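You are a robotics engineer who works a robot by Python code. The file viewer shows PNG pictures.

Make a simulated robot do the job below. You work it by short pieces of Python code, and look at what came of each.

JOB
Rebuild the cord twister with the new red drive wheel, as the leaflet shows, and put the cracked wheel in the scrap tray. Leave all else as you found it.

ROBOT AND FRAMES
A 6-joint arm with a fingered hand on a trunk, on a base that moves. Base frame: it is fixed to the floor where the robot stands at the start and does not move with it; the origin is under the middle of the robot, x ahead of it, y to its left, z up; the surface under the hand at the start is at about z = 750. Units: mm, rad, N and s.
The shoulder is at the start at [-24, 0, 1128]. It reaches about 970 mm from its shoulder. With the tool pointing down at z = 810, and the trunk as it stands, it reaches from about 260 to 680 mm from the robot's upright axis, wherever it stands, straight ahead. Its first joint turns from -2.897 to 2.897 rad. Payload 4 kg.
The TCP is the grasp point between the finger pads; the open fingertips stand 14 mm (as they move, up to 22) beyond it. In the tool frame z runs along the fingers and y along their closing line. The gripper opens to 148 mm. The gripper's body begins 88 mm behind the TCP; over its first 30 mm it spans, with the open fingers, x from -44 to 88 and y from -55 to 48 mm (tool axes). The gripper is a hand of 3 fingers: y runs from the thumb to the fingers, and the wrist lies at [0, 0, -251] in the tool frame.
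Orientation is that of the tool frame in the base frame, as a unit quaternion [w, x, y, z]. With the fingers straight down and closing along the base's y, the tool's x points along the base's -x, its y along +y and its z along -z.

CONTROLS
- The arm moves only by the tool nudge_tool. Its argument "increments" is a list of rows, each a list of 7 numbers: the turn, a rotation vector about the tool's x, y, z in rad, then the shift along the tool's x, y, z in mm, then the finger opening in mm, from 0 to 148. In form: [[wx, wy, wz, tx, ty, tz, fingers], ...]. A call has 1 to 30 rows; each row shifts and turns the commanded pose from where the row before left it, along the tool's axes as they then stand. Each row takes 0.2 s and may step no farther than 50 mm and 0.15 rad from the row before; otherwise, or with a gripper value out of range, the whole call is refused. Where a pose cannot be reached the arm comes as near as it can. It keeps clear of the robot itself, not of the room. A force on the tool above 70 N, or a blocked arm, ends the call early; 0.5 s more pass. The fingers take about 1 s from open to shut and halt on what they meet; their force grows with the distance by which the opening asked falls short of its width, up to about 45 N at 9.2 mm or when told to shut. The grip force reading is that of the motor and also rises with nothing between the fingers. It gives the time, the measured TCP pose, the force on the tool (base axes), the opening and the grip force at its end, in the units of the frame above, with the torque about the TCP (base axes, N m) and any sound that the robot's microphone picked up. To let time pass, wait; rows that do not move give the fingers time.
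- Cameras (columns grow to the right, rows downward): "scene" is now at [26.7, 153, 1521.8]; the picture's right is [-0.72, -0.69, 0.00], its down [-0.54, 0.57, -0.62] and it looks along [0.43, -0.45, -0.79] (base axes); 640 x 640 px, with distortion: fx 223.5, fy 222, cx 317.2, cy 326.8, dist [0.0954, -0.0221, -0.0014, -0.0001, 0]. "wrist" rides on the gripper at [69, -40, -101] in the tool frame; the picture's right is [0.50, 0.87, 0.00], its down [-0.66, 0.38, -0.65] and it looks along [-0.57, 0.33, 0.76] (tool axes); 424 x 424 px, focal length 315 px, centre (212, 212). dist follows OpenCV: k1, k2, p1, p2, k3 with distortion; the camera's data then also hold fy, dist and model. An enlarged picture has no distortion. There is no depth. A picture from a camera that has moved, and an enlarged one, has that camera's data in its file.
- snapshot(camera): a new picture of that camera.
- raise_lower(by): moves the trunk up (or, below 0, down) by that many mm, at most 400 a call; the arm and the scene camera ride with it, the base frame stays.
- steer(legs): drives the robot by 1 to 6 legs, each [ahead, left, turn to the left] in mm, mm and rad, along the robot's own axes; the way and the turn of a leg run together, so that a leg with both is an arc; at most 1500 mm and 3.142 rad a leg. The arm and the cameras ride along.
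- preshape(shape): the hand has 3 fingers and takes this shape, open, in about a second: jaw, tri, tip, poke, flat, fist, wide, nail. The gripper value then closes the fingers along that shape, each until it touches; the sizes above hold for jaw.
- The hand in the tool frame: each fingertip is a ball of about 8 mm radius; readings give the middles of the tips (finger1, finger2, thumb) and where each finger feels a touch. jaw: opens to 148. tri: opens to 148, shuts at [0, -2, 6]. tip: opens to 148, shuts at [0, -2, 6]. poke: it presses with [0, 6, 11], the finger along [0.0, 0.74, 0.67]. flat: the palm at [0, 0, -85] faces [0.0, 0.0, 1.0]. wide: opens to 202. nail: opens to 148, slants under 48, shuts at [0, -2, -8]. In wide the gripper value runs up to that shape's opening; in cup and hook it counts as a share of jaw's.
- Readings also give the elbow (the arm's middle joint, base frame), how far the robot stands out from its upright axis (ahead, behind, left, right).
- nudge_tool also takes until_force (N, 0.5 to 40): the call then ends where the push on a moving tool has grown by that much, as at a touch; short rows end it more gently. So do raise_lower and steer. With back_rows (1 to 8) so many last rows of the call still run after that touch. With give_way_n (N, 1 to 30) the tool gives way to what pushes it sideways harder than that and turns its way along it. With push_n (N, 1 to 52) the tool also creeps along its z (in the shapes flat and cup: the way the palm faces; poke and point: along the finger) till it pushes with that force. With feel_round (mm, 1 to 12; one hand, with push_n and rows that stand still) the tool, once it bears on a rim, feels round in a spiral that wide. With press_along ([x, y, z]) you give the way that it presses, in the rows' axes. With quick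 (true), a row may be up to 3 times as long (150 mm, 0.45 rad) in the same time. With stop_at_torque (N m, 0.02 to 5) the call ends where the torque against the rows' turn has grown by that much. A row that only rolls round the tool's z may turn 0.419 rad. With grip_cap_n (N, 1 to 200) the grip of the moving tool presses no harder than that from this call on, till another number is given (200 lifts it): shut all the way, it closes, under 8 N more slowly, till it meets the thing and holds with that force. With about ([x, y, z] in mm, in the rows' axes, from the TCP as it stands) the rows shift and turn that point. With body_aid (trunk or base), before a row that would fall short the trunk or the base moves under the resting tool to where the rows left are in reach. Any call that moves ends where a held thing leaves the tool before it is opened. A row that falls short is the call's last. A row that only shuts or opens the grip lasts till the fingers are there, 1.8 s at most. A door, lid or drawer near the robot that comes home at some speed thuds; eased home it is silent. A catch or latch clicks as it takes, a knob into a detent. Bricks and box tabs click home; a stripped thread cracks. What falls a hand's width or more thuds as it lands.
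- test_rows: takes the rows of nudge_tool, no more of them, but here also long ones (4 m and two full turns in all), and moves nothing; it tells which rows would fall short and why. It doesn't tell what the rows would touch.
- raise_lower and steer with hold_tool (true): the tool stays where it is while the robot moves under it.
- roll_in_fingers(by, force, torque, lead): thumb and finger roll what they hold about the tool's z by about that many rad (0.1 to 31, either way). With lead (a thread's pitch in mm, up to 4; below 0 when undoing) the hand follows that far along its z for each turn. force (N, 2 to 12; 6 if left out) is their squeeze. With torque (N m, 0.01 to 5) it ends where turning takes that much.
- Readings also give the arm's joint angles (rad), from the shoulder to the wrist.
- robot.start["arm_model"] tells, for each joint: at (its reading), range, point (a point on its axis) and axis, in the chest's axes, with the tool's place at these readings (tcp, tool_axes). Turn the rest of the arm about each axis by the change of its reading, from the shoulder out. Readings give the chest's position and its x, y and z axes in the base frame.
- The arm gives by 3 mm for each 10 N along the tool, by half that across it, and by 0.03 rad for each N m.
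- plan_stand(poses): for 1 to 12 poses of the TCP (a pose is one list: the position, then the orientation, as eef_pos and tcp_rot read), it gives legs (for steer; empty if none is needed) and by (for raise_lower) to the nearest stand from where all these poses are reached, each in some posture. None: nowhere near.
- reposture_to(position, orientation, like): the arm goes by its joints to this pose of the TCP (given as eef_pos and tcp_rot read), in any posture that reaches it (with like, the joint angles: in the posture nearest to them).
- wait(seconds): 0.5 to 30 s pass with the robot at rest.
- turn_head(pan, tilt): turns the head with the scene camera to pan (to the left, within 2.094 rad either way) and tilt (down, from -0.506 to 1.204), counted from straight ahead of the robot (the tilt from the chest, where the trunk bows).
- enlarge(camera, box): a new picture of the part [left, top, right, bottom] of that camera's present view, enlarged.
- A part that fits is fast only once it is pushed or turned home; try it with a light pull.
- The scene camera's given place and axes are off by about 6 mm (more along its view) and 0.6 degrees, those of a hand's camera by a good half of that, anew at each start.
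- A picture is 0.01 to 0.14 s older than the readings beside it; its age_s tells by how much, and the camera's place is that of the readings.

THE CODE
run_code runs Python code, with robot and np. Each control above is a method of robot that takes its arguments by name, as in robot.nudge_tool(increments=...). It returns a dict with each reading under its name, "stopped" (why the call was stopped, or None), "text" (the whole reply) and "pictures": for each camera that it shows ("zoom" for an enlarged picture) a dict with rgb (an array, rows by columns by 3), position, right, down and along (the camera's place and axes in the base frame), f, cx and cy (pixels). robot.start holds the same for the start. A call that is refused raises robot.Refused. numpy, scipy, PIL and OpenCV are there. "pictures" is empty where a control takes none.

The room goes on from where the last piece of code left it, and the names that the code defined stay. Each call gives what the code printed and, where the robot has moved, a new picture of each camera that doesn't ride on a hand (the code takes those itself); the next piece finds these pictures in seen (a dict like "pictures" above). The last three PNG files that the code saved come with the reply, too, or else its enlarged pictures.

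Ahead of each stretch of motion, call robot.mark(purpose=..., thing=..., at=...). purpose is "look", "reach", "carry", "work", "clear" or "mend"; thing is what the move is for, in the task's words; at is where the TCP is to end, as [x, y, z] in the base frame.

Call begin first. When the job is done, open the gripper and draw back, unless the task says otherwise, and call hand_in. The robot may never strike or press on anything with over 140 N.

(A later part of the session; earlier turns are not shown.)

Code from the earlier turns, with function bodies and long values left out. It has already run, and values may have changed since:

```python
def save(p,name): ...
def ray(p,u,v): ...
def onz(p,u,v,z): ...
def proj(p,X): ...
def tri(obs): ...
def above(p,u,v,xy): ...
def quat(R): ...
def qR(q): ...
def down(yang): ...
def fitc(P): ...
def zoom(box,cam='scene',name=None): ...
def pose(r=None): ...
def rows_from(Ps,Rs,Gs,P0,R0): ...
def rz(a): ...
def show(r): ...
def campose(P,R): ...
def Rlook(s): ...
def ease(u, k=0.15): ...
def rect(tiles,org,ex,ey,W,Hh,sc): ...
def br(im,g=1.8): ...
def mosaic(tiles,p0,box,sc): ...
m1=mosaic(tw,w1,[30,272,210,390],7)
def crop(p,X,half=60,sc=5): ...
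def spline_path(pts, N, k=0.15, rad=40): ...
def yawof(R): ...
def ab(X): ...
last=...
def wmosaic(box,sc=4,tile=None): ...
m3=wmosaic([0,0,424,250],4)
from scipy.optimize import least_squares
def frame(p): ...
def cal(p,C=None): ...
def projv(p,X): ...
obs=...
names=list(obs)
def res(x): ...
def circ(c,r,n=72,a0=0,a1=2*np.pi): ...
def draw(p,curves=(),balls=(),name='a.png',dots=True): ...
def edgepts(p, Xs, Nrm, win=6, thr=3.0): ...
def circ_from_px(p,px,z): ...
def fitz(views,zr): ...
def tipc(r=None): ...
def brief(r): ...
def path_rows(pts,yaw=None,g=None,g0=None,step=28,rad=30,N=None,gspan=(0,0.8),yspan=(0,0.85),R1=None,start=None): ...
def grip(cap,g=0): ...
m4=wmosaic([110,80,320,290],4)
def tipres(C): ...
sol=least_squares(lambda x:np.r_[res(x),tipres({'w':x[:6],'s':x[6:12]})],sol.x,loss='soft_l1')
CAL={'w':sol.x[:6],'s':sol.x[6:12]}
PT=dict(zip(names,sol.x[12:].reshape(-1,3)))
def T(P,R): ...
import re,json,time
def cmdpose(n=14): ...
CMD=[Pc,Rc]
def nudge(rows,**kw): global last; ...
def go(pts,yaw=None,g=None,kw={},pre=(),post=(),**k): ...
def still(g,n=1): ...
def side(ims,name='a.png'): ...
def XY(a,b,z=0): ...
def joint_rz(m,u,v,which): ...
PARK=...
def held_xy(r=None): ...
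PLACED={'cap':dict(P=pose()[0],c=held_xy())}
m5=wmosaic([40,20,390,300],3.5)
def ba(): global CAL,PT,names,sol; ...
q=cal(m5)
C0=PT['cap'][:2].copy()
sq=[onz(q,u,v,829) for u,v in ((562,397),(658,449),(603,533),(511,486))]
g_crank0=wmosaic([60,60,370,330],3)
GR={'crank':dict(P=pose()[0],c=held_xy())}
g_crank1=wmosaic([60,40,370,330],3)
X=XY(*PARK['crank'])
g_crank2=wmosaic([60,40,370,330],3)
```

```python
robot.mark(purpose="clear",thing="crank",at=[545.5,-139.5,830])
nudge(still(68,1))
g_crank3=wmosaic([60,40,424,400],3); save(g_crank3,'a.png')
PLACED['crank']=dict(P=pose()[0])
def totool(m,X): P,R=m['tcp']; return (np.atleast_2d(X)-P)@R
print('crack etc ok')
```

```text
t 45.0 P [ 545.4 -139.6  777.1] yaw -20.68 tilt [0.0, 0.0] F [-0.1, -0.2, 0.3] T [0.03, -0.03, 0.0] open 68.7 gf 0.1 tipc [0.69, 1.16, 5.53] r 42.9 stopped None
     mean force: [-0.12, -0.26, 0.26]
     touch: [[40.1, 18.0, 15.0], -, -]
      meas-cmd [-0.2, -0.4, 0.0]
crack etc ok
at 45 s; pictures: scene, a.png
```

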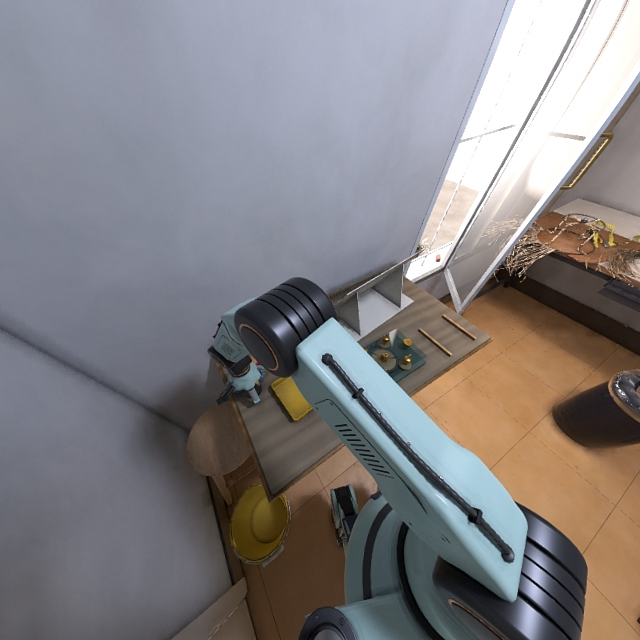

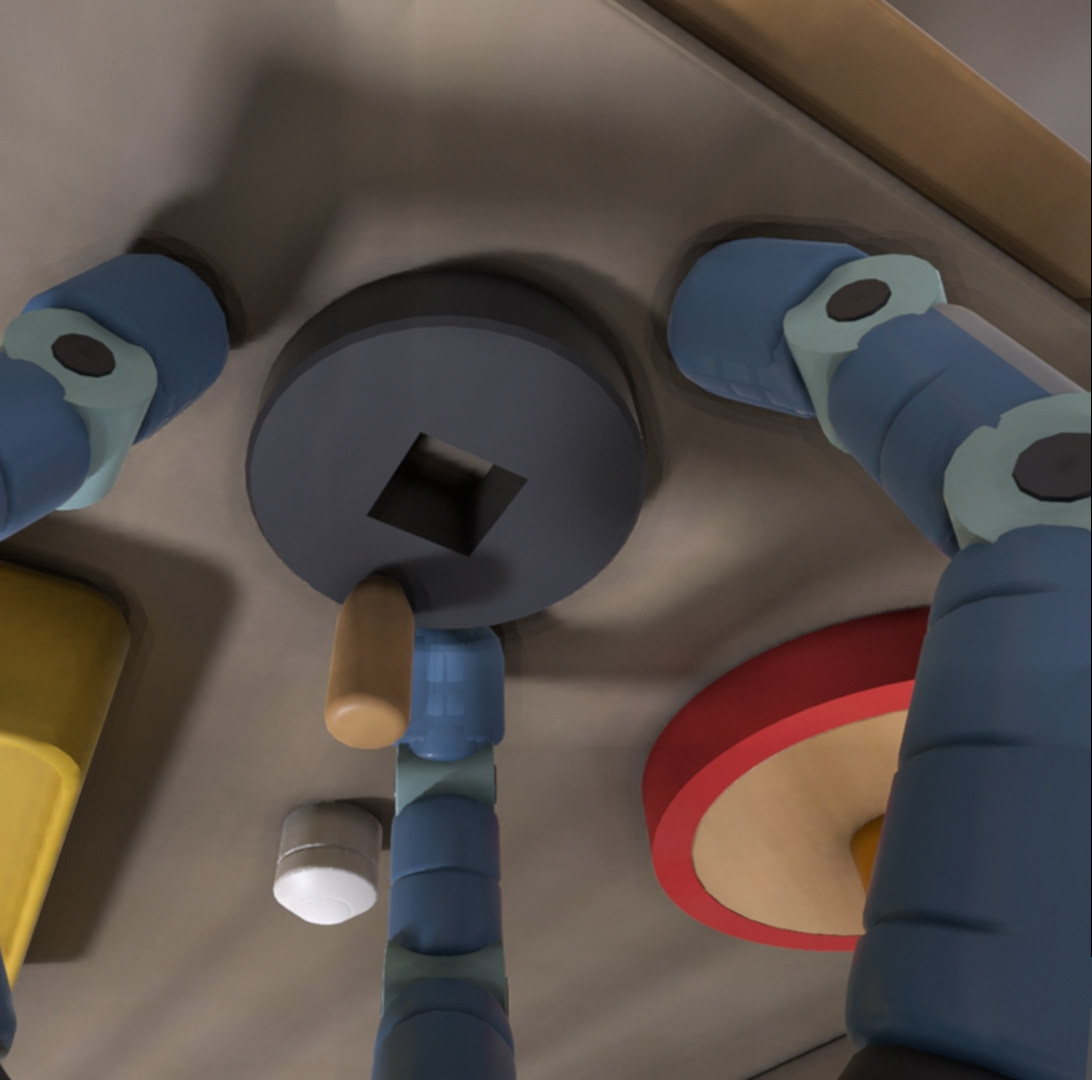

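```python
obs['crack']+= [(g_crank0,387,161),(g_crank1,400,134)]
obs['nutR']+= [(g_crank0,186,779),(g_crank1,224,696)]
obs['pin']=[(m5,582,511),(g_crank0,448,515)]
obs.pop('leafA',None)
def circres(q,px,c,r):
    return [np.linalg.norm(onz(q,u,v,c[2])[:2]-c[:2])-r for u,v in px]
def ba2():
    global CAL,PT,names,EX,sol
    names=list(obs); X0=np.array([PT[n] if n in PT else tri([(cal(p),u,v) for p,u,v in obs[n]])[0] for n in names])
    views=[]; 
    for n in names:
        for p,u,v in obs[n]:
            k=tuple(np.round(p['position'],1))
            if k not in views: views.append(k)
    views.append(tuple(np.round(g_crank3['position'],1)))
    nv=len(views)
    def unpack(x): return {'w':x[:6],'s':x[6:12]},x[12:21],x[21:21+6*nv].reshape(nv,6),x[21+6*nv:].reshape(-1,3)
    def f(x):
        C,E,V,X=unpack(x); cache={}
        def cq(p):
            if id(p) not in cache:
                i=views.index(tuple(np.round(p['position'],1))); cache[id(p)]=cal(p,{p['cam']:C[p['cam']]+V[i]})
            return cache[id(p)]
        r=[]
        for n,Xi in zip(names,X):
            for p,u,v in obs[n]: r+=list((projv(cq(p),Xi)[0]-[u,v])/(1.3 if p['f']>400 else 0.6))
        # crank: on the twister (E0..2) and on the table (E3,E4), radius E5, side height E6
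        cr=[]
        cr+=circres(cq(m3),[(698,440),(865,280),(1034,440)],E[:3],E[5])+circres(cq(m4),[(394,155),(250,192)],E[:3],E[5])+circres(cq(m5),[(389,440),(779,440)],E[:3],E[5])
        cr+=circres(cq(m4),[(394,106)],E[:3]-[0,0,E[6]],E[5])+circres(cq(m3),[(865,248)],E[:3]-[0,0,E[6]],E[5])
        cr+=circres(cq(g_crank3),[(247,465),(646,465),(446,315)],np.array([E[3],E[4],762.1+E[6]]),E[5])+circres(cq(g_crank3),[(446,270)],np.array([E[3],E[4],762.1]),E[5])
        return np.r_[r,np.array(cr)/0.15,E[7:],tipres(C),x[:3]/2.5,x[3:6]/0.004,x[6:9]/5,x[9:12]/0.007,(V/[.25,.25,.25,.0015,.0015,.0015]).ravel()]
    sol=least_squares(f,np.r_[CAL['w'],CAL['s'],[235,-500,827,545,-140,28.2,11,0,0],np.zeros(6*nv),X0.ravel()],loss='soft_l1',x_scale='jac')
    C,EX,V,X=unpack(sol.x); CAL=C; PT=dict(zip(names,X))
    print(CAL['w'][:3],np.degrees(CAL['w'][3:]).round(2).tolist(),CAL['s'][:3],EX,{n:PT[n] for n in ('cap','pin','nutL','nutR','rib','red')},sol.cost)
    print(np.abs(V[:,:3]).max(),np.degrees(np.abs(V[:,3:]).max()))
ba2()
C0=(PT['nutL'][:2]+PT['nutR'][:2])/2; U=PT['nutR'][:2]-PT['nutL'][:2]; print(C0,np.linalg.norm(U),np.degrees(np.arctan2(U[1],U[0]))); U/=np.linalg.norm(U); Vv=np.array([-U[1],U[0]])
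def TW(u,v,z=0): return np.array([*(C0+u*U+v*Vv),z])
HK={'FL':(-53,-53),'FR':(53,-53),'BL':(-53,53),'BR':(53,53)}
cs=[circ(TW(*HK[k],z),11.3,30) for k in HK for z in (814,830)]+[circ(TW(*HK[k],794),22.2,40) for k in HK]
draw(m5,cs,name='a.png'); draw(m1,cs,name='b.png')
```

```text
[ 1.5 -3.2 -4.1] [-0.07, -0.05, 0.08] [-2.8 -0.1 11.9] [ 234.7 -500.2  827.8  546.3 -141.4   28.5   12.3    0.    -0. ] {'cap': array([ 234.5, -499.9,  850. ]), 'pin': array([ 234.4, -499.7,  841.7]), 'nutL': array([ 274.7, -395.7,  822.1]), 'nutR': array([ 194.4, -604.8,  822. ]), 'rib': array([ 360.7, -566.9,  763.9]), 'red': array([ 650.7, -214.9,  807.4])} 37.070925985862935
0.3371278454797913 0.12260465341464118
[ 234.6 -500.2] 224.01346040957247 -110.99861326000246
at 45 s; pictures: a.png, b.png
```

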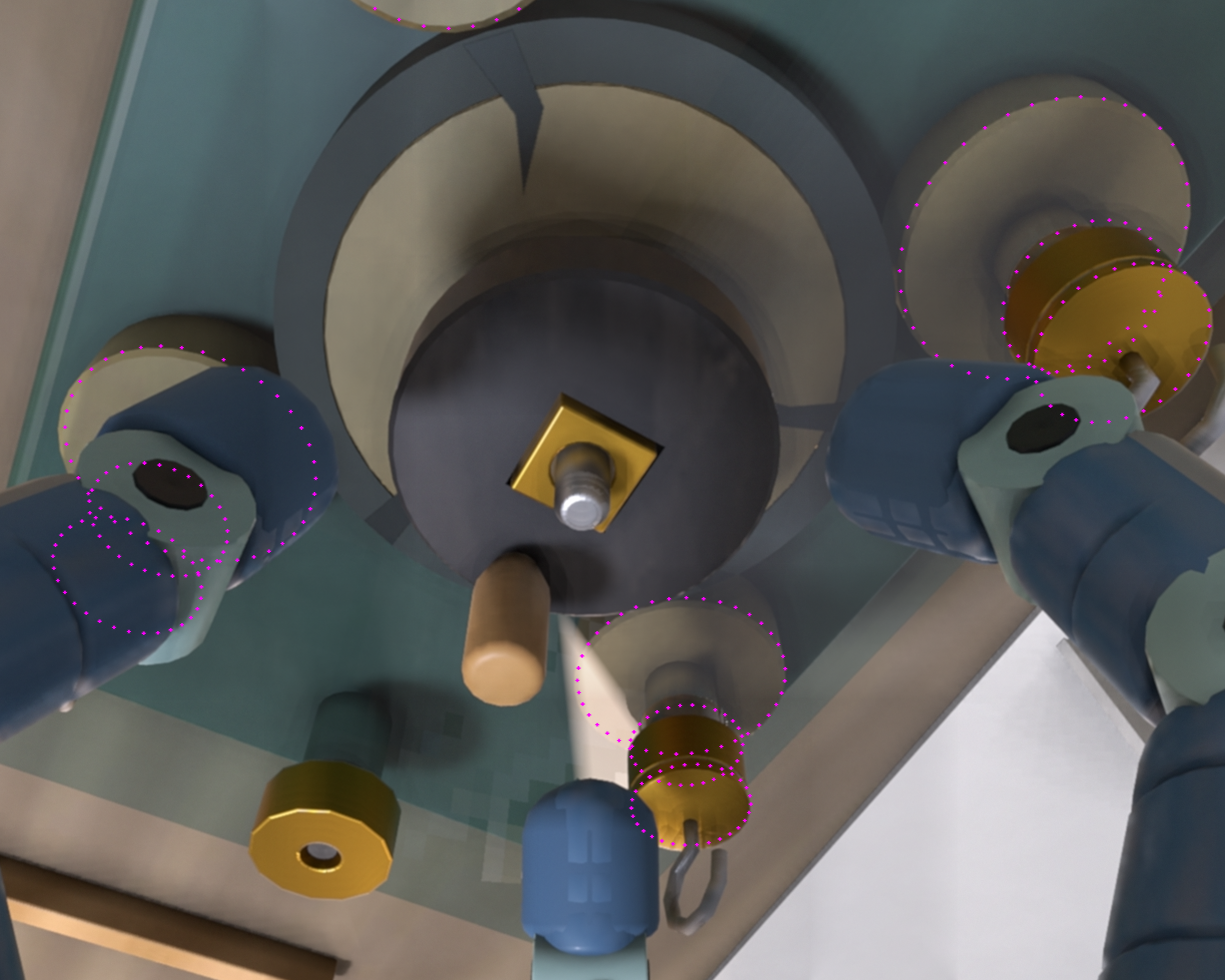

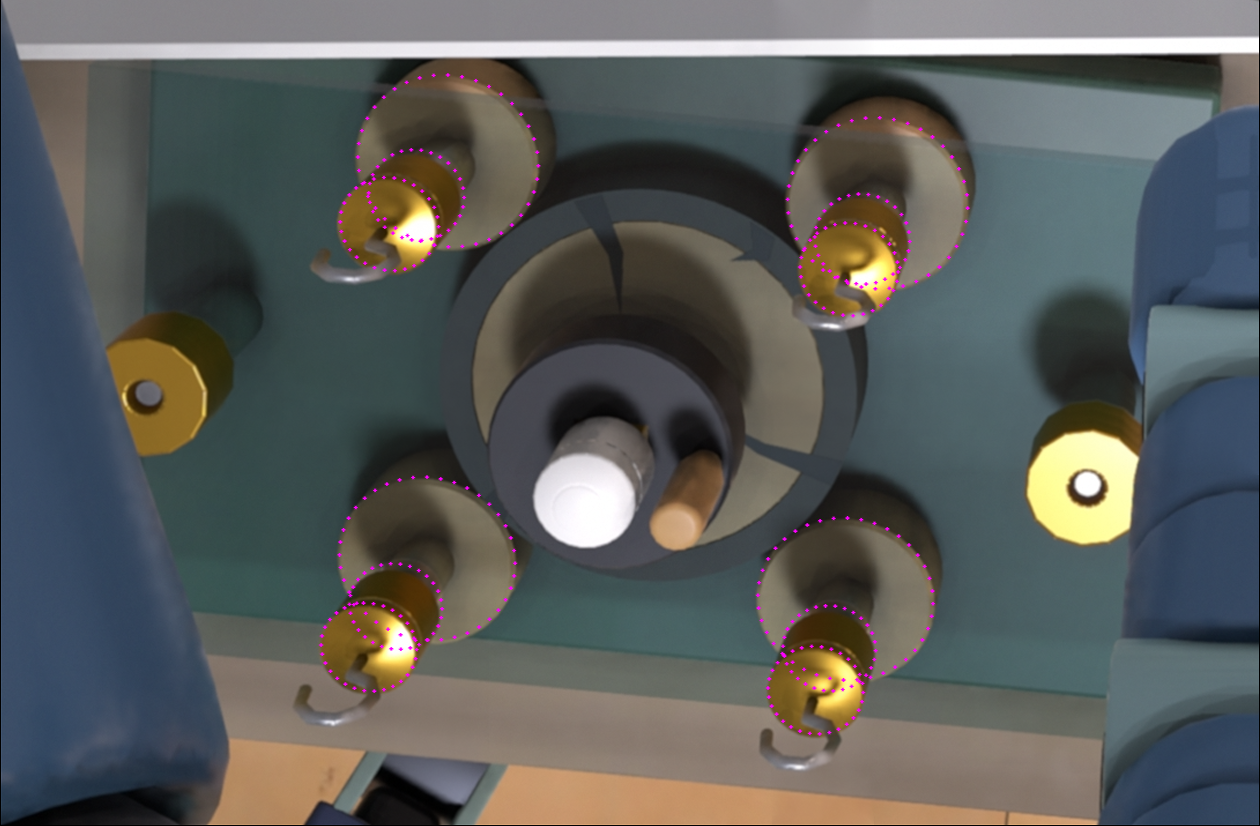

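```python
def lift_rows(d,n,g=0): return [[0,0,0,0,0,-d/n,g]]*n
def reach_hook(k,via=(),zup=845):
    X=TW(*HK[k],829.3); P=CMD[0]
    robot.mark(purpose="reach",thing="hook",at=X.tolist())
    go([[P[0],P[1],zup],*via,[X[0],X[1],897],X],yaw=-21,g=42,step=30,rad=[45]+[60]*len(via)+[30],gspan=(0.2,0.7))
def pull_hook(k):
    nudge(still(0,2),grip_cap_n=20)
    GR[k]=dict(P=pose()[0],c=held_xy(),img=wmosaic([130,110,300,330],3))
    print('tips centre',GR[k]['c'],'model',TW(*HK[k]))
    robot.mark(purpose="work",thing="hook",at=(CMD[0]+[0,0,18]).tolist())
    nudge(lift_rows(8,4)+lift_rows(10,2),until_force=20)
    GR[k]['img1']=wmosaic([100,40,330,330],3)
reach_hook('FL')
pull_hook('FL'); side([GR['FL']['img'],GR['FL']['img1']])
```

```text
t 50.1 P [ 204.7 -432.1  828.7] yaw -20.78 tilt [-0.07, 0.09] F [0.2, -0.3, 0.0] T [0.01, 0.01, -0.02] open 41.1 gf 0.1 tipc [-0.18, 0.2, 6.17] r 28.7 stopped None
      meas-cmd [0.6, -0.3, -0.6]
t 51.6 P [ 204.7 -432.1  828.8] yaw -20.68 tilt [0.0, 0.0] F [-0.3, 0.1, 0.5] T [0.0, -0.03, 0.02] open 18.0 gf 19.8 tipc [0.21, 1.98, 4.9] r 16.3 stopped None
     mean force: [-0.08, 0.17, 0.15]
     touch: [[10.5, 6.1, 6.0], [-9.5, 4.8, 5.1], [0.6, -10.4, 5.2]]
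      meas-cmd [0.6, -0.3, -0.5]
tips centre [ 206.6 -432.6  823.9] model [ 204.1 -431.8    0. ]
t 53.2 P [ 204.6 -433.7  847.7] yaw -20.78 tilt [0.0, 0.0] F [0.7, -0.5, -0.2] T [-0.01, -0.01, -0.02] open 17.9 gf 20.0 tipc [0.21, 1.98, 4.9] r 16.3 stopped None
     touch: [[10.9, 5.5, 5.1], [-9.0, 4.9, 4.6], [0.7, -9.8, 5.0]]
     heard: pop
      meas-cmd [-0.1, -1.7, 1.2]
at 53 s; pictures: scene, a.png
```

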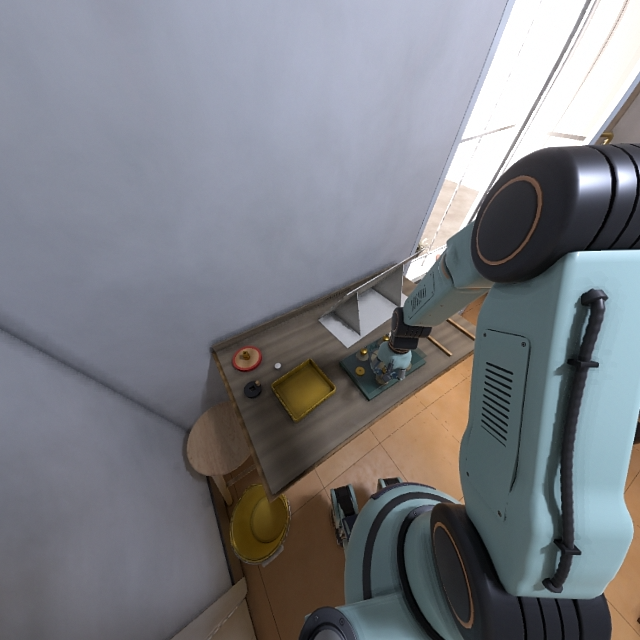

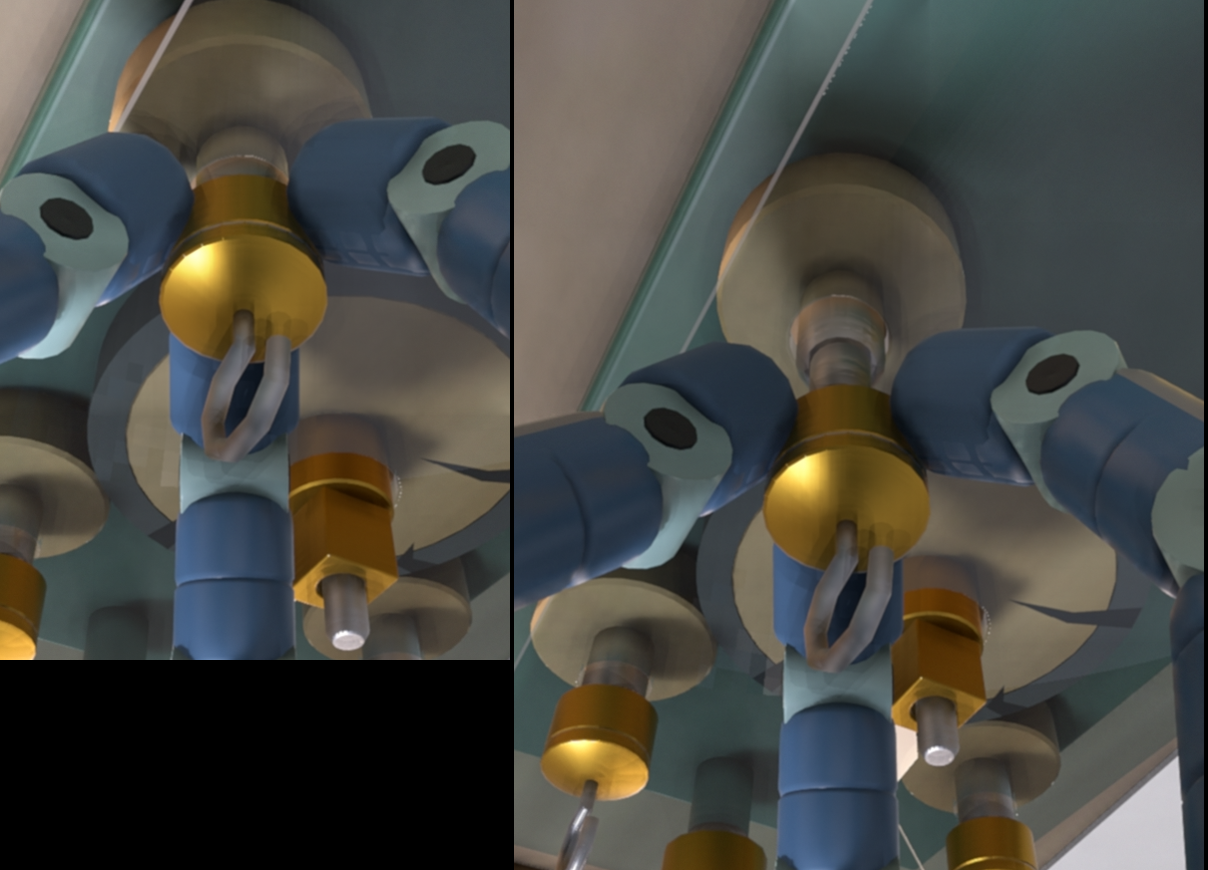

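```python
def touch_centre(r=None):
    r=r or last; m=re.search(r'touch: (.*)',r['text'])
    if not m or '-,' in m.group(1) or ', -]' in m.group(1): return None
    T_=np.array(json.loads(m.group(1))); c,rad,_=fitc(T_); P,R=pose(r); return P+R@np.array([c[0],c[1],T_[:,2].mean()])
def park(k,spot,thing,via=(),zc=776,zup=885):
    X=XY(*PARK[spot]); P=CMD[0]
    robot.mark(purpose="carry",thing=thing,at=[X[0],X[1],zc])
    go([[P[0],P[1],zup],*via,[X[0],X[1],855],[X[0],X[1],zc+6]],yaw=-21,step=34,rad=[22]+[60]*len(via)+[40])
    nudge([[0,0,0,0,0,2,0]]*7,until_force=2.5)
    PLACED[k]=dict(P=pose()[0],c=touch_centre(),spot=spot,img=wmosaic([100,60,330,330],3))
def release(thing,g):
    robot.mark(purpose="clear",thing=thing,at=(CMD[0]+[0,0,50]).tolist())
    nudge(still(g,1))
park('FL','h1','hook')
assert last['stopped']
release('hook',42)
PLACED['FL']['img2']=wmosaic([100,60,330,330],3)
reach_hook('FR',via=[XY(230,-380,895)])
pull_hook('FR'); side([PLACED['FL']['img2'],GR['FR']['img1']])
```

```text
t 57.4 P [ 600.6 -320.   782.7] yaw -20.78 tilt [-0.09, -0.07] F [-0.1, 0.1, -1.0] T [-0.02, -0.01, -0.05] open 18.2 gf 20.1 tipc [1.51, 1.68, 4.37] r 16.0 stopped None
     touch: [[11.9, 6.4, 5.3], [-9.7, 5.2, 5.2], [1.4, -9.9, 4.9]]
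      meas-cmd [-1.0, 0.3, 0.7]
t 58.9 P [ 602.6 -320.8  776.2] yaw -20.78 tilt [0.0, 0.0] F [-0.2, 0.9, 0.0] T [0.0, -0.01, -0.02] open 17.8 gf 20.0 tipc [1.51, 1.68, 4.37] r 16.0 stopped stopped in row 5: the force on the tool changed by as much as was asked; the commanded pose now lies on the row's line, as far along as the tool got
     touch: [[11.6, 5.4, 5.4], [-9.4, 5.2, 3.8], [1.3, -10.7, 6.4]]
     stopped in row 5: the force on the tool changed by as much as was asked; the commanded pose now lies on the row's line, as far along as the tool got
      meas-cmd [1.0, -0.5, 0.2]
t 61.2 P [ 602.9 -320.2  778. ] yaw -20.68 tilt [0.16, -0.03] F [0.4, 0.7, 1.8] T [0.06, -0.04, 0.02] open 42.9 gf 0.0 tipc [0.77, -0.11, 6.0] r 29.0 stopped None
     mean force: [0.09, 0.2, 1.1]
     touch: [[24.7, 14.9, 14.8], -, -]
      meas-cmd [1.3, 0.1, 2.0]
t 66.7 P [ 166.6 -530.6  831.5] yaw -20.68 tilt [0.0, 0.0] F [-0.1, 0.2, -0.5] T [-0.01, -0.02, 0.03] open 43.3 gf 0.0 tipc [0.35, -0.34, 6.13] r 28.8 stopped None
      meas-cmd [0.5, 0.1, 2.2]
t 68.4 P [ 166.5 -530.5  831.5] yaw -20.78 tilt [0.0, 0.0] F [-0.6, 0.5, 2.4] T [-0.02, -0.03, 0.01] open 20.4 gf 17.4 tipc [0.41, 0.31, 5.07] r 16.0 stopped None
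     mean force: [0.1, -0.01, 0.12]
     touch: [[10.7, 5.5, 5.0], [-9.5, 6.2, 4.7], [1.1, -11.0, 4.9]]
      meas-cmd [0.4, 0.2, 2.2]
tips centre [ 166.9 -530.2  826.4] model [ 166.1 -530.7    0. ]
t 70.1 P [ 165.7 -530.9  848.8] yaw -20.78 tilt [0.0, 0.0] F [0.3, 0.1, -0.2] T [0.02, 0.02, 0.01] open 20.3 gf 14.1 tipc [0.55, 0.39, 5.0] r 16.1 stopped None
     touch: [[9.8, 5.8, 5.3], [-10.1, 5.8, 5.3], [-0.1, -11.5, 4.9]]
     heard: pop
      meas-cmd [-1.2, -0.0, -0.0]
at 70 s; pictures: scene, a.png
```

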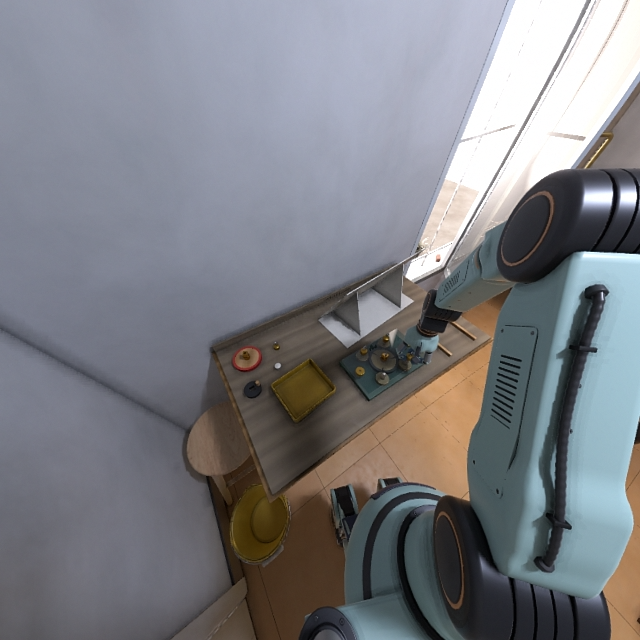

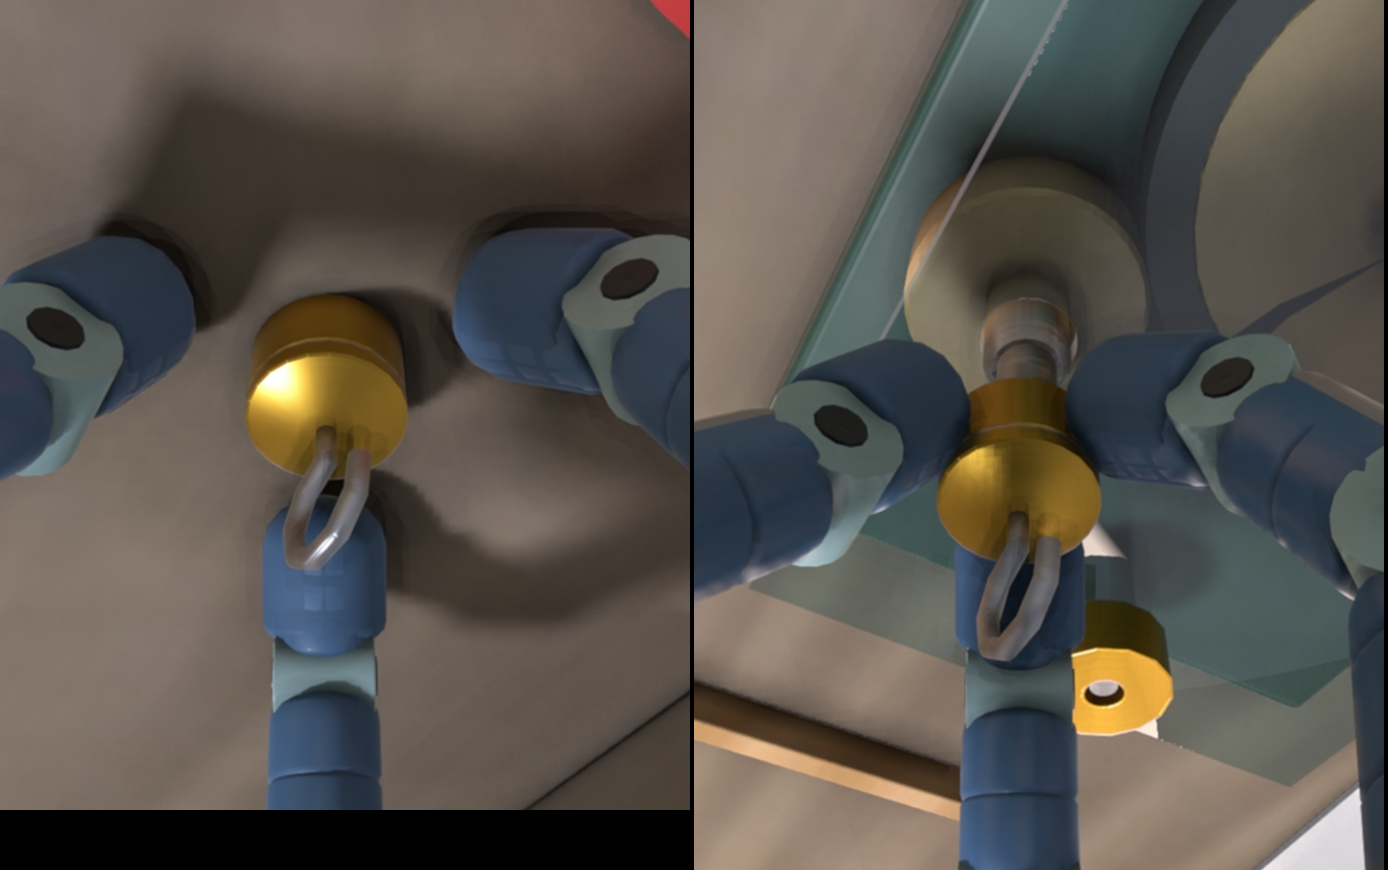

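```python
park('FR','h2','hook',via=[XY(215,-385,885)])
assert last['stopped']
release('hook',42); PLACED['FR']['img2']=wmosaic([100,60,330,330],3)
reach_hook('BR',via=[XY(195,-365,897)])
pull_hook('BR'); assert 'pop' in last['text'] and not last['stopped']
park('BR','h3','hook',via=[XY(195,-355,885)])
assert last['stopped']
release('hook',42); PLACED['BR']['img2']=wmosaic([100,60,330,330],3)
side([PLACED['FR']['img2'],GR['BR']['img1'],PLACED['BR']['img2']])
```

```text
t 74.5 P [ 578.8 -375.4  780. ] yaw -20.78 tilt [-0.09, -0.07] F [-0.1, -0.4, -0.7] T [-0.03, 0.04, 0.05] open 20.6 gf 19.8 tipc [0.06, 0.1, 5.0] r 15.8 stopped None
     touch: [[9.6, 6.2, 5.3], [-9.6, 6.3, 5.3], [1.0, -10.7, 4.9]]
      meas-cmd [-1.2, 0.9, -2.0]
t 76.0 P [ 580.  -375.8  776.5] yaw -20.68 tilt [0.0, 0.0] F [-0.2, 0.7, 0.9] T [0.0, 0.03, -0.03] open 20.7 gf 20.4 tipc [0.13, 0.14, 5.03] r 15.8 stopped stopped in row 5: the force on the tool changed by as much as was asked; the commanded pose now lies on the row's line, as far along as the tool got
     touch: [[11.3, 5.9, 5.1], [-10.1, 6.0, 4.9], [-0.5, -10.8, 5.3]]
     stopped in row 5: the force on the tool changed by as much as was asked; the commanded pose now lies on the row's line, as far along as the tool got
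      meas-cmd [0.1, 0.4, 0.2]
t 77.7 P [ 579.2 -376.5  776.3] yaw -20.78 tilt [0.0, 0.0] F [-1.1, -0.2, 2.5] T [0.0, -0.03, -0.02] open 40.8 gf 0.2 tipc [-0.15, -1.64, 5.67] r 27.1 stopped None
     mean force: [-0.02, 0.19, 0.78]
     touch: [[22.2, 12.9, 15.2], [-22.2, 13.1, 15.2], -]
      meas-cmd [-0.7, -0.3, -0.0]
t 82.7 P [ 264.2 -568.6  828.6] yaw -20.78 tilt [-0.07, 0.09] F [-0.2, 0.8, 0.1] T [0.0, 0.0, 0.0] open 40.6 gf 0.2 tipc [0.11, -0.33, 6.3] r 28.4 stopped None
      meas-cmd [-0.8, 0.1, -0.7]
t 84.6 P [ 264.4 -568.6  828.6] yaw -20.78 tilt [0.0, 0.0] F [-0.4, 0.3, 0.6] T [0.02, -0.03, 0.03] open 19.0 gf 16.8 tipc [0.47, 0.38, 5.23] r 15.7 stopped None
     mean force: [0.34, 0.22, -0.06]
     touch: [[10.3, 6.2, 5.9], [-10.3, 4.4, 5.6], [0.4, -10.5, 5.3]]
      meas-cmd [-0.6, 0.1, -0.7]
tips centre [ 264.9 -568.3  823.4] model [ 265.  -568.7    0. ]
t 86.2 P [ 264.8 -567.7  847.2] yaw -20.78 tilt [0.0, 0.0] F [-0.1, -0.3, -1.7] T [0.0, -0.03, 0.01] open 19.0 gf 20.2 tipc [0.47, 0.38, 5.23] r 15.7 stopped None
     touch: [[11.5, 5.6, 6.4], [-9.3, 5.7, 5.1], [1.6, -11.1, 4.7]]
     heard: pop
      meas-cmd [0.3, 1.0, 0.7]
t 90.4 P [ 558.5 -433.1  783.4] yaw -20.78 tilt [-0.09, -0.07] F [-0.3, 0.2, -0.9] T [0.02, 0.0, 0.02] open 18.6 gf 20.5 tipc [0.94, 0.15, 5.4] r 15.5 stopped None
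     touch: [[10.8, 4.8, 6.2], [-8.5, 6.2, 5.0], [0.9, -10.3, 5.1]]
      meas-cmd [0.1, -0.8, 1.4]
t 91.8 P [ 559.7 -433.   777.2] yaw -20.78 tilt [0.0, 0.0] F [-0.3, 0.5, 0.1] T [0.02, -0.06, -0.01] open 18.7 gf 20.6 tipc [0.94, 0.15, 5.4] r 15.5 stopped stopped in row 5: the force on the tool changed by as much as was asked; the commanded pose now lies on the row's line, as far along as the tool got
     touch: [[11.1, 5.3, 5.8], [-9.0, 5.2, 5.0], [0.2, -11.0, 5.0]]
     stopped in row 5: the force on the tool changed by as much as was asked; the commanded pose now lies on the row's line, as far along as the tool got
      meas-cmd [1.0, -0.4, 0.7]
t 93.3 P [ 559.8 -433.   777.6] yaw -20.68 tilt [0.0, 0.0] F [0.6, 0.3, 0.7] T [0.0, -0.02, 0.03] open 45.4 gf 0.1 tipc [2.38, 2.07, 6.07] r 30.5 stopped None
     mean force: [0.22, 0.01, 0.61]
     touch: [[28.2, 16.5, 15.2], -, -]
      meas-cmd [1.1, -0.4, 1.1]
at 93 s; pictures: scene
```

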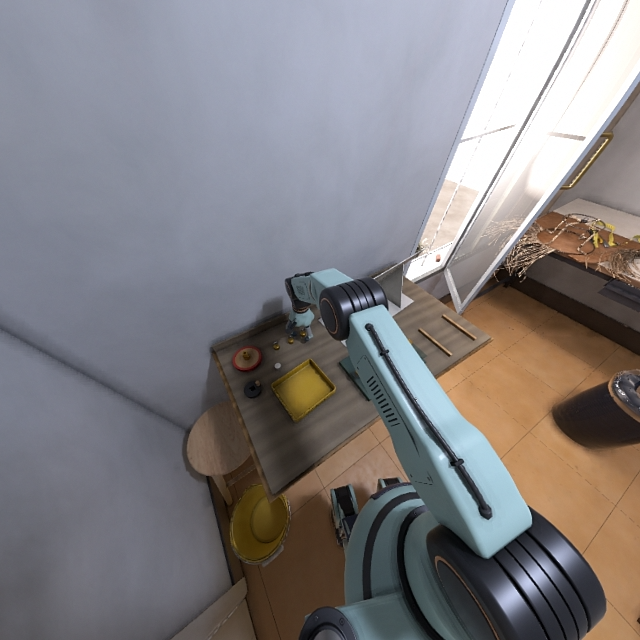

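View /workdir/runs/start0/a.png

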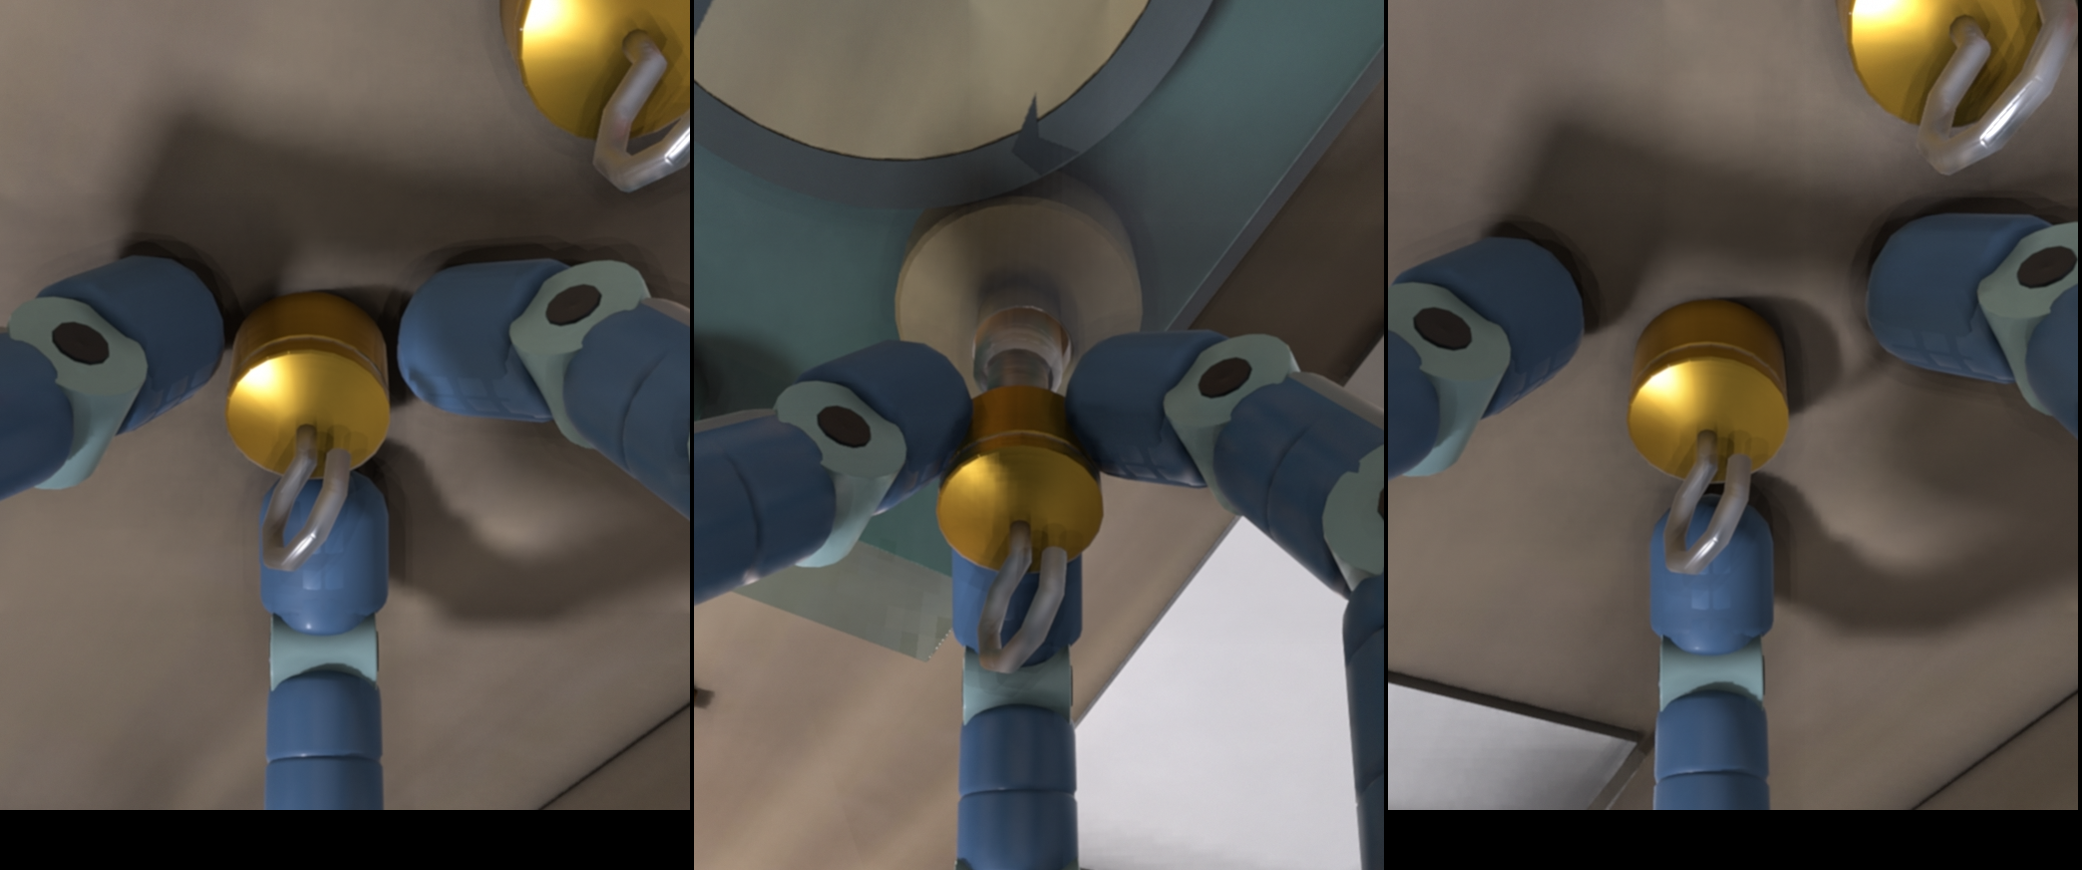

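```python
reach_hook('BL',via=[XY(215,-350,897)])
pull_hook('BL'); assert 'pop' in last['text'] and not last['stopped']
park('BL','h4','hook',via=[XY(205,-355,875)],zup=872)
assert last['stopped']
release('hook',42); PLACED['BL']['img2']=wmosaic([100,60,330,330],3)
X=TW(-112,0,822.5); P=CMD[0]
robot.mark(purpose="reach",thing="brass collar",at=X.tolist())
go([[P[0],P[1],850],XY(215,-350,872),[X[0],X[1],872],X],yaw=-21,g=48,step=28,rad=[35,50,25],gspan=(0.2,0.7))
gn0=wmosaic([60,40,370,330],3)
side([PLACED['BL']['img2'],gn0])
```

```text
t 97.3 P [ 302.4 -469.2  828.4] yaw -21.19 tilt [0.19, 0.13] F [0.3, -0.5, -0.9] T [-0.04, 0.02, 0.0] open 43.3 gf 0.0 tipc [-0.34, 0.47, 5.53] r 28.8 stopped None
      meas-cmd [-0.6, 0.5, -0.9]
t 99.4 P [ 302.6 -469.4  828.2] yaw -21.19 tilt [0.16, -0.03] F [0.2, -0.4, 0.6] T [-0.03, -0.05, 0.0] open 19.8 gf 17.1 tipc [0.63, 0.71, 4.93] r 16.2 stopped None
     mean force: [0.07, -0.01, 0.3]
     touch: [[11.2, 5.9, 5.5], [-8.9, 4.5, 4.3], [1.2, -10.9, 5.3]]
      meas-cmd [-0.4, 0.3, -1.1]
tips centre [ 303.5 -469.1  823.3] model [ 303.  -469.7    0. ]
t 101.0 P [ 303.3 -469.2  847.2] yaw -21.19 tilt [0.16, -0.03] F [1.1, 0.5, -0.9] T [0.0, -0.01, -0.02] open 20.1 gf 20.1 tipc [0.72, 0.77, 4.5] r 16.3 stopped None
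     touch: [[11.0, 6.2, 4.4], [-10.1, 5.0, 5.3], [0.8, -10.8, 5.5]]
     heard: pop
      meas-cmd [0.7, 0.3, 1.1]
t 103.6 P [ 490.6 -421.3  783.1] yaw -21.19 tilt [0.19, 0.13] F [-0.7, 0.3, -0.2] T [-0.04, 0.03, 0.02] open 20.1 gf 20.4 tipc [1.05, 0.23, 5.23] r 15.7 stopped None
     touch: [[10.6, 6.0, 5.1], [-8.6, 5.9, 5.3], [0.4, -12.5, 4.8]]
      meas-cmd [0.1, 0.9, 1.1]
t 105.2 P [ 490.3 -421.8  776.5] yaw -21.19 tilt [0.25, 0.03] F [1.2, 0.0, -0.2] T [-0.03, -0.01, -0.01] open 20.8 gf 20.2 tipc [0.98, 0.19, 5.1] r 15.7 stopped stopped in row 5: the force on the tool changed by as much as was asked; the commanded pose now lies on the row's line, as far along as the tool got
     touch: [[10.9, 6.7, 4.9], [-8.7, 5.6, 6.3], [1.0, -11.5, 5.2]]
     stopped in row 5: the force on the tool changed by as much as was asked; the commanded pose now lies on the row's line, as far along as the tool got
      meas-cmd [-0.2, -0.0, -0.3]
t 106.5 P [ 490.3 -421.7  776.7] yaw -21.19 tilt [0.25, 0.03] F [-0.6, 0.4, 0.9] T [0.0, 0.0, -0.01] open 42.7 gf 0.0 tipc [1.08, 0.03, 5.07] r 27.6 stopped None
     mean force: [-0.12, -0.15, 0.89]
      meas-cmd [-0.2, 0.1, -0.1]
t 110.0 P [ 274.4 -396.9  824.3] yaw -21.19 tilt [0.13, -0.19] F [-0.6, 0.5, 10.6] T [-0.05, 0.14, -0.04] open 48.9 gf 0.0 tipc [0.84, 0.12, 5.67] r 32.1 stopped None
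     touch: [-, [-25.7, 13.7, 13.3], [1.1, -34.0, 13.8]]
      meas-cmd [-0.3, -1.2, 1.8]
at 110 s; pictures: scene, a.png
```

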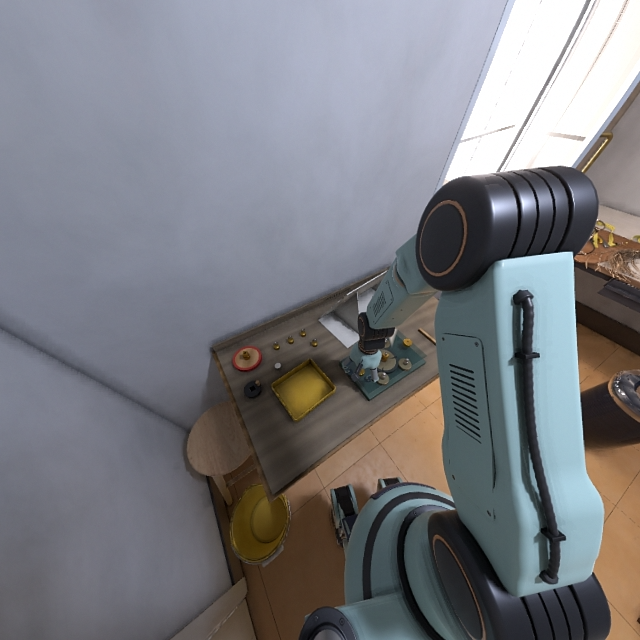

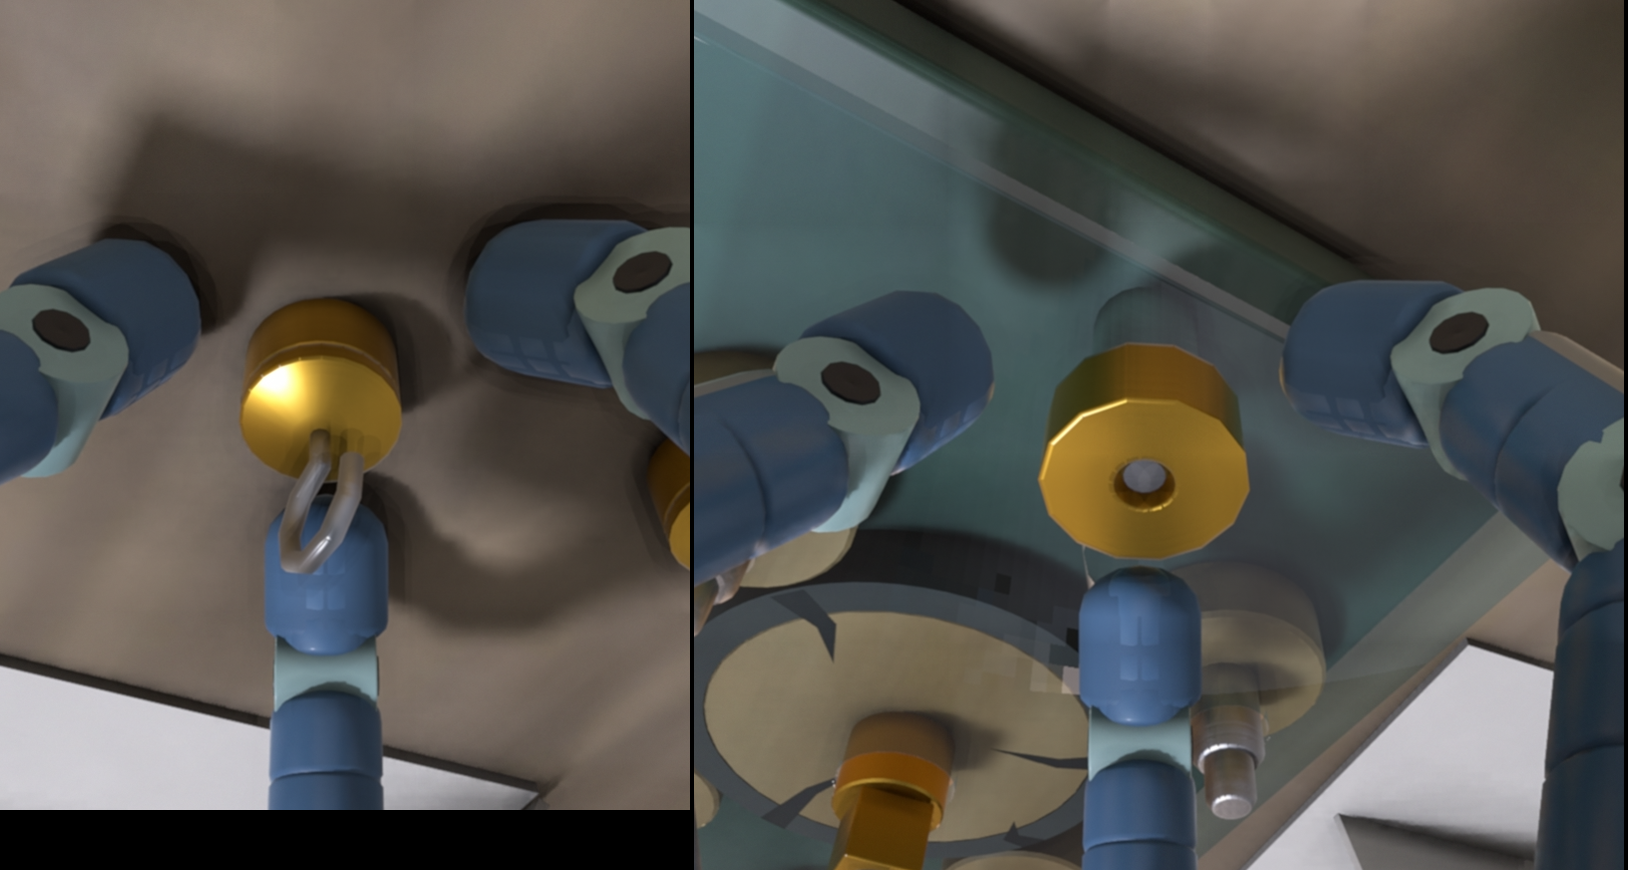

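```python
go([CMD[0]+[0.3,0.8,2.8]],yaw=-21,N=2)
nudge(still(0,2),grip_cap_n=20)
GR['nL']=dict(P=pose()[0],c=touch_centre(),img=wmosaic([110,100,320,300],3)); print(GR['nL']['c'])
robot.mark(purpose="work",thing="brass collar",at=(CMD[0]+[0,0,8]).tolist())
nudge(lift_rows(7.5,5)+still(0,2),until_force=14)
GR['nL']['img1']=wmosaic([110,100,320,300],3)
side([GR['nL']['img'],GR['nL']['img1']])
```

```text
t 110.8 P [ 275.2 -396.6  824.5] yaw -21.19 tilt [-0.09, -0.06] F [0.7, -0.3, 2.6] T [-0.03, 0.03, 0.0] open 47.1 gf 0.2 tipc [0.4, 0.52, 6.43] r 32.3 stopped None
     touch: [-, [-26.0, 16.6, 15.0], [1.3, -35.1, 15.5]]
      meas-cmd [0.2, -1.7, -0.8]
t 111.7 P [ 274.2 -394.1  825.7] yaw -21.19 tilt [-0.22, 0.12] F [-2.5, 0.7, 5.0] T [0.02, 0.14, -0.02] open 25.6 gf 0.1 tipc [-0.58, 0.88, 6.6] r 21.9 stopped None
     mean force: [-0.99, 0.28, 3.19]
     touch: [-, -, [1.2, -20.5, 13.5]]
      meas-cmd [-0.8, 0.8, 0.4]
None
t 113.3 P [ 273.8 -393.7  825.2] yaw -21.19 tilt [-0.22, 0.12] F [-2.0, 0.1, -4.0] T [-0.01, 0.0, 0.01] open 23.2 gf 19.9 tipc [-0.09, 1.19, 5.33] r 19.5 stopped stopped in row 6: the force on the tool changed by as much as was asked; the commanded pose now lies on the row's line, as far along as the tool got
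     touch: [[11.8, 8.2, 5.7], [-13.3, 8.3, 5.2], [-0.3, -12.6, 6.2]]
     stopped in row 6: the force on the tool changed by as much as was asked; the commanded pose now lies on the row's line, as far along as the tool got
      meas-cmd [-0.4, 0.7, -0.8]
at 113 s; pictures: scene, a.png
```

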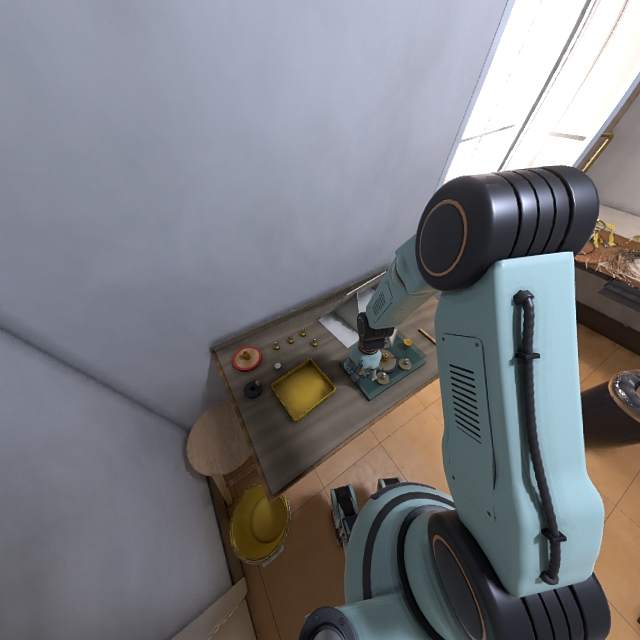

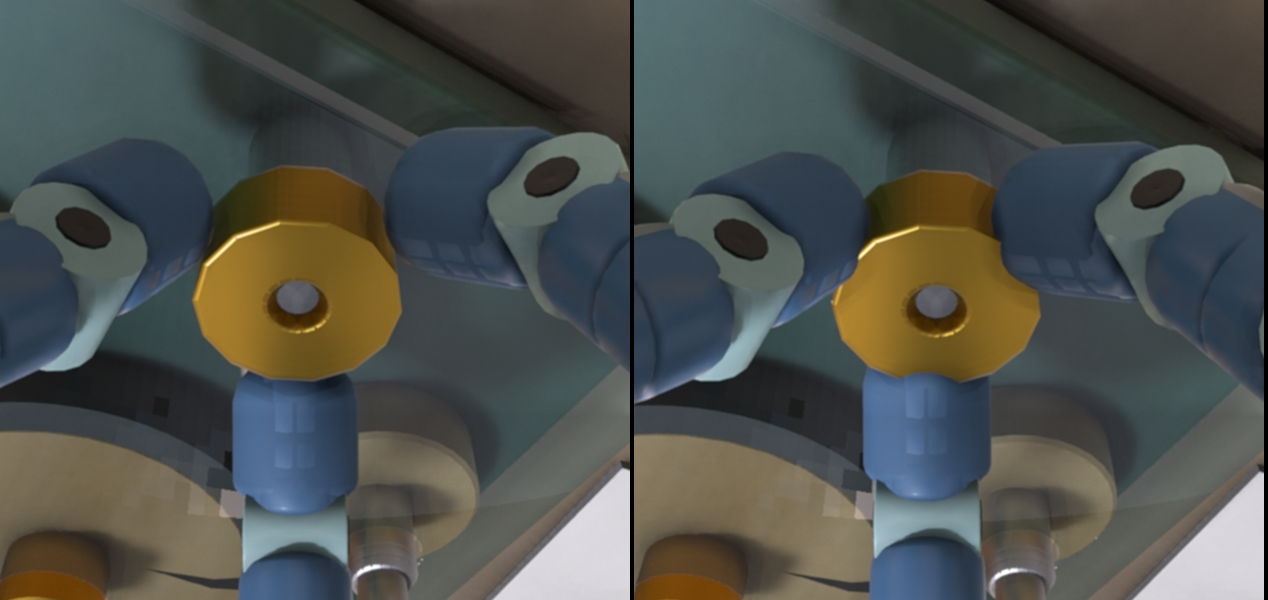

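```python
def turn_rows(ang,n,c=(0,0),dz=0,g=0):
    # turn about the tool's z through the point c (tool frame)
    a=ang/n; c3=np.array([c[0],c[1],0.]); t=c3-rz(a)@c3
    return [[0,0,a,t[0],t[1],dz/n,g]]*n
n0=wmosaic([170,150,250,240],6)
robot.mark(purpose="work",thing="brass thumb nut",at=CMD[0].tolist())
nudge(turn_rows(-1.0,8,(-0.9,1.5)),stop_at_torque=0.35)
n1=wmosaic([170,150,250,240],6); n1b=wmosaic([60,40,370,330],2)
side([n0,n1,n1b])
```

```text
t 115.3 P [ 274.2 -396.8  825.5] yaw 36.26 tilt [-0.56, 0.16] F [2.0, -3.0, -2.6] T [-0.05, -0.05, -0.07] open 23.2 gf 19.9 tipc [0.97, 0.86, 5.53] r 19.2 stopped None
     touch: [[12.1, 7.7, 4.7], [-12.8, 6.6, 5.6], [0.9, -13.3, 5.6]]
      meas-cmd [0.2, -0.8, -0.7]
at 115 s; pictures: scene, a.png
```

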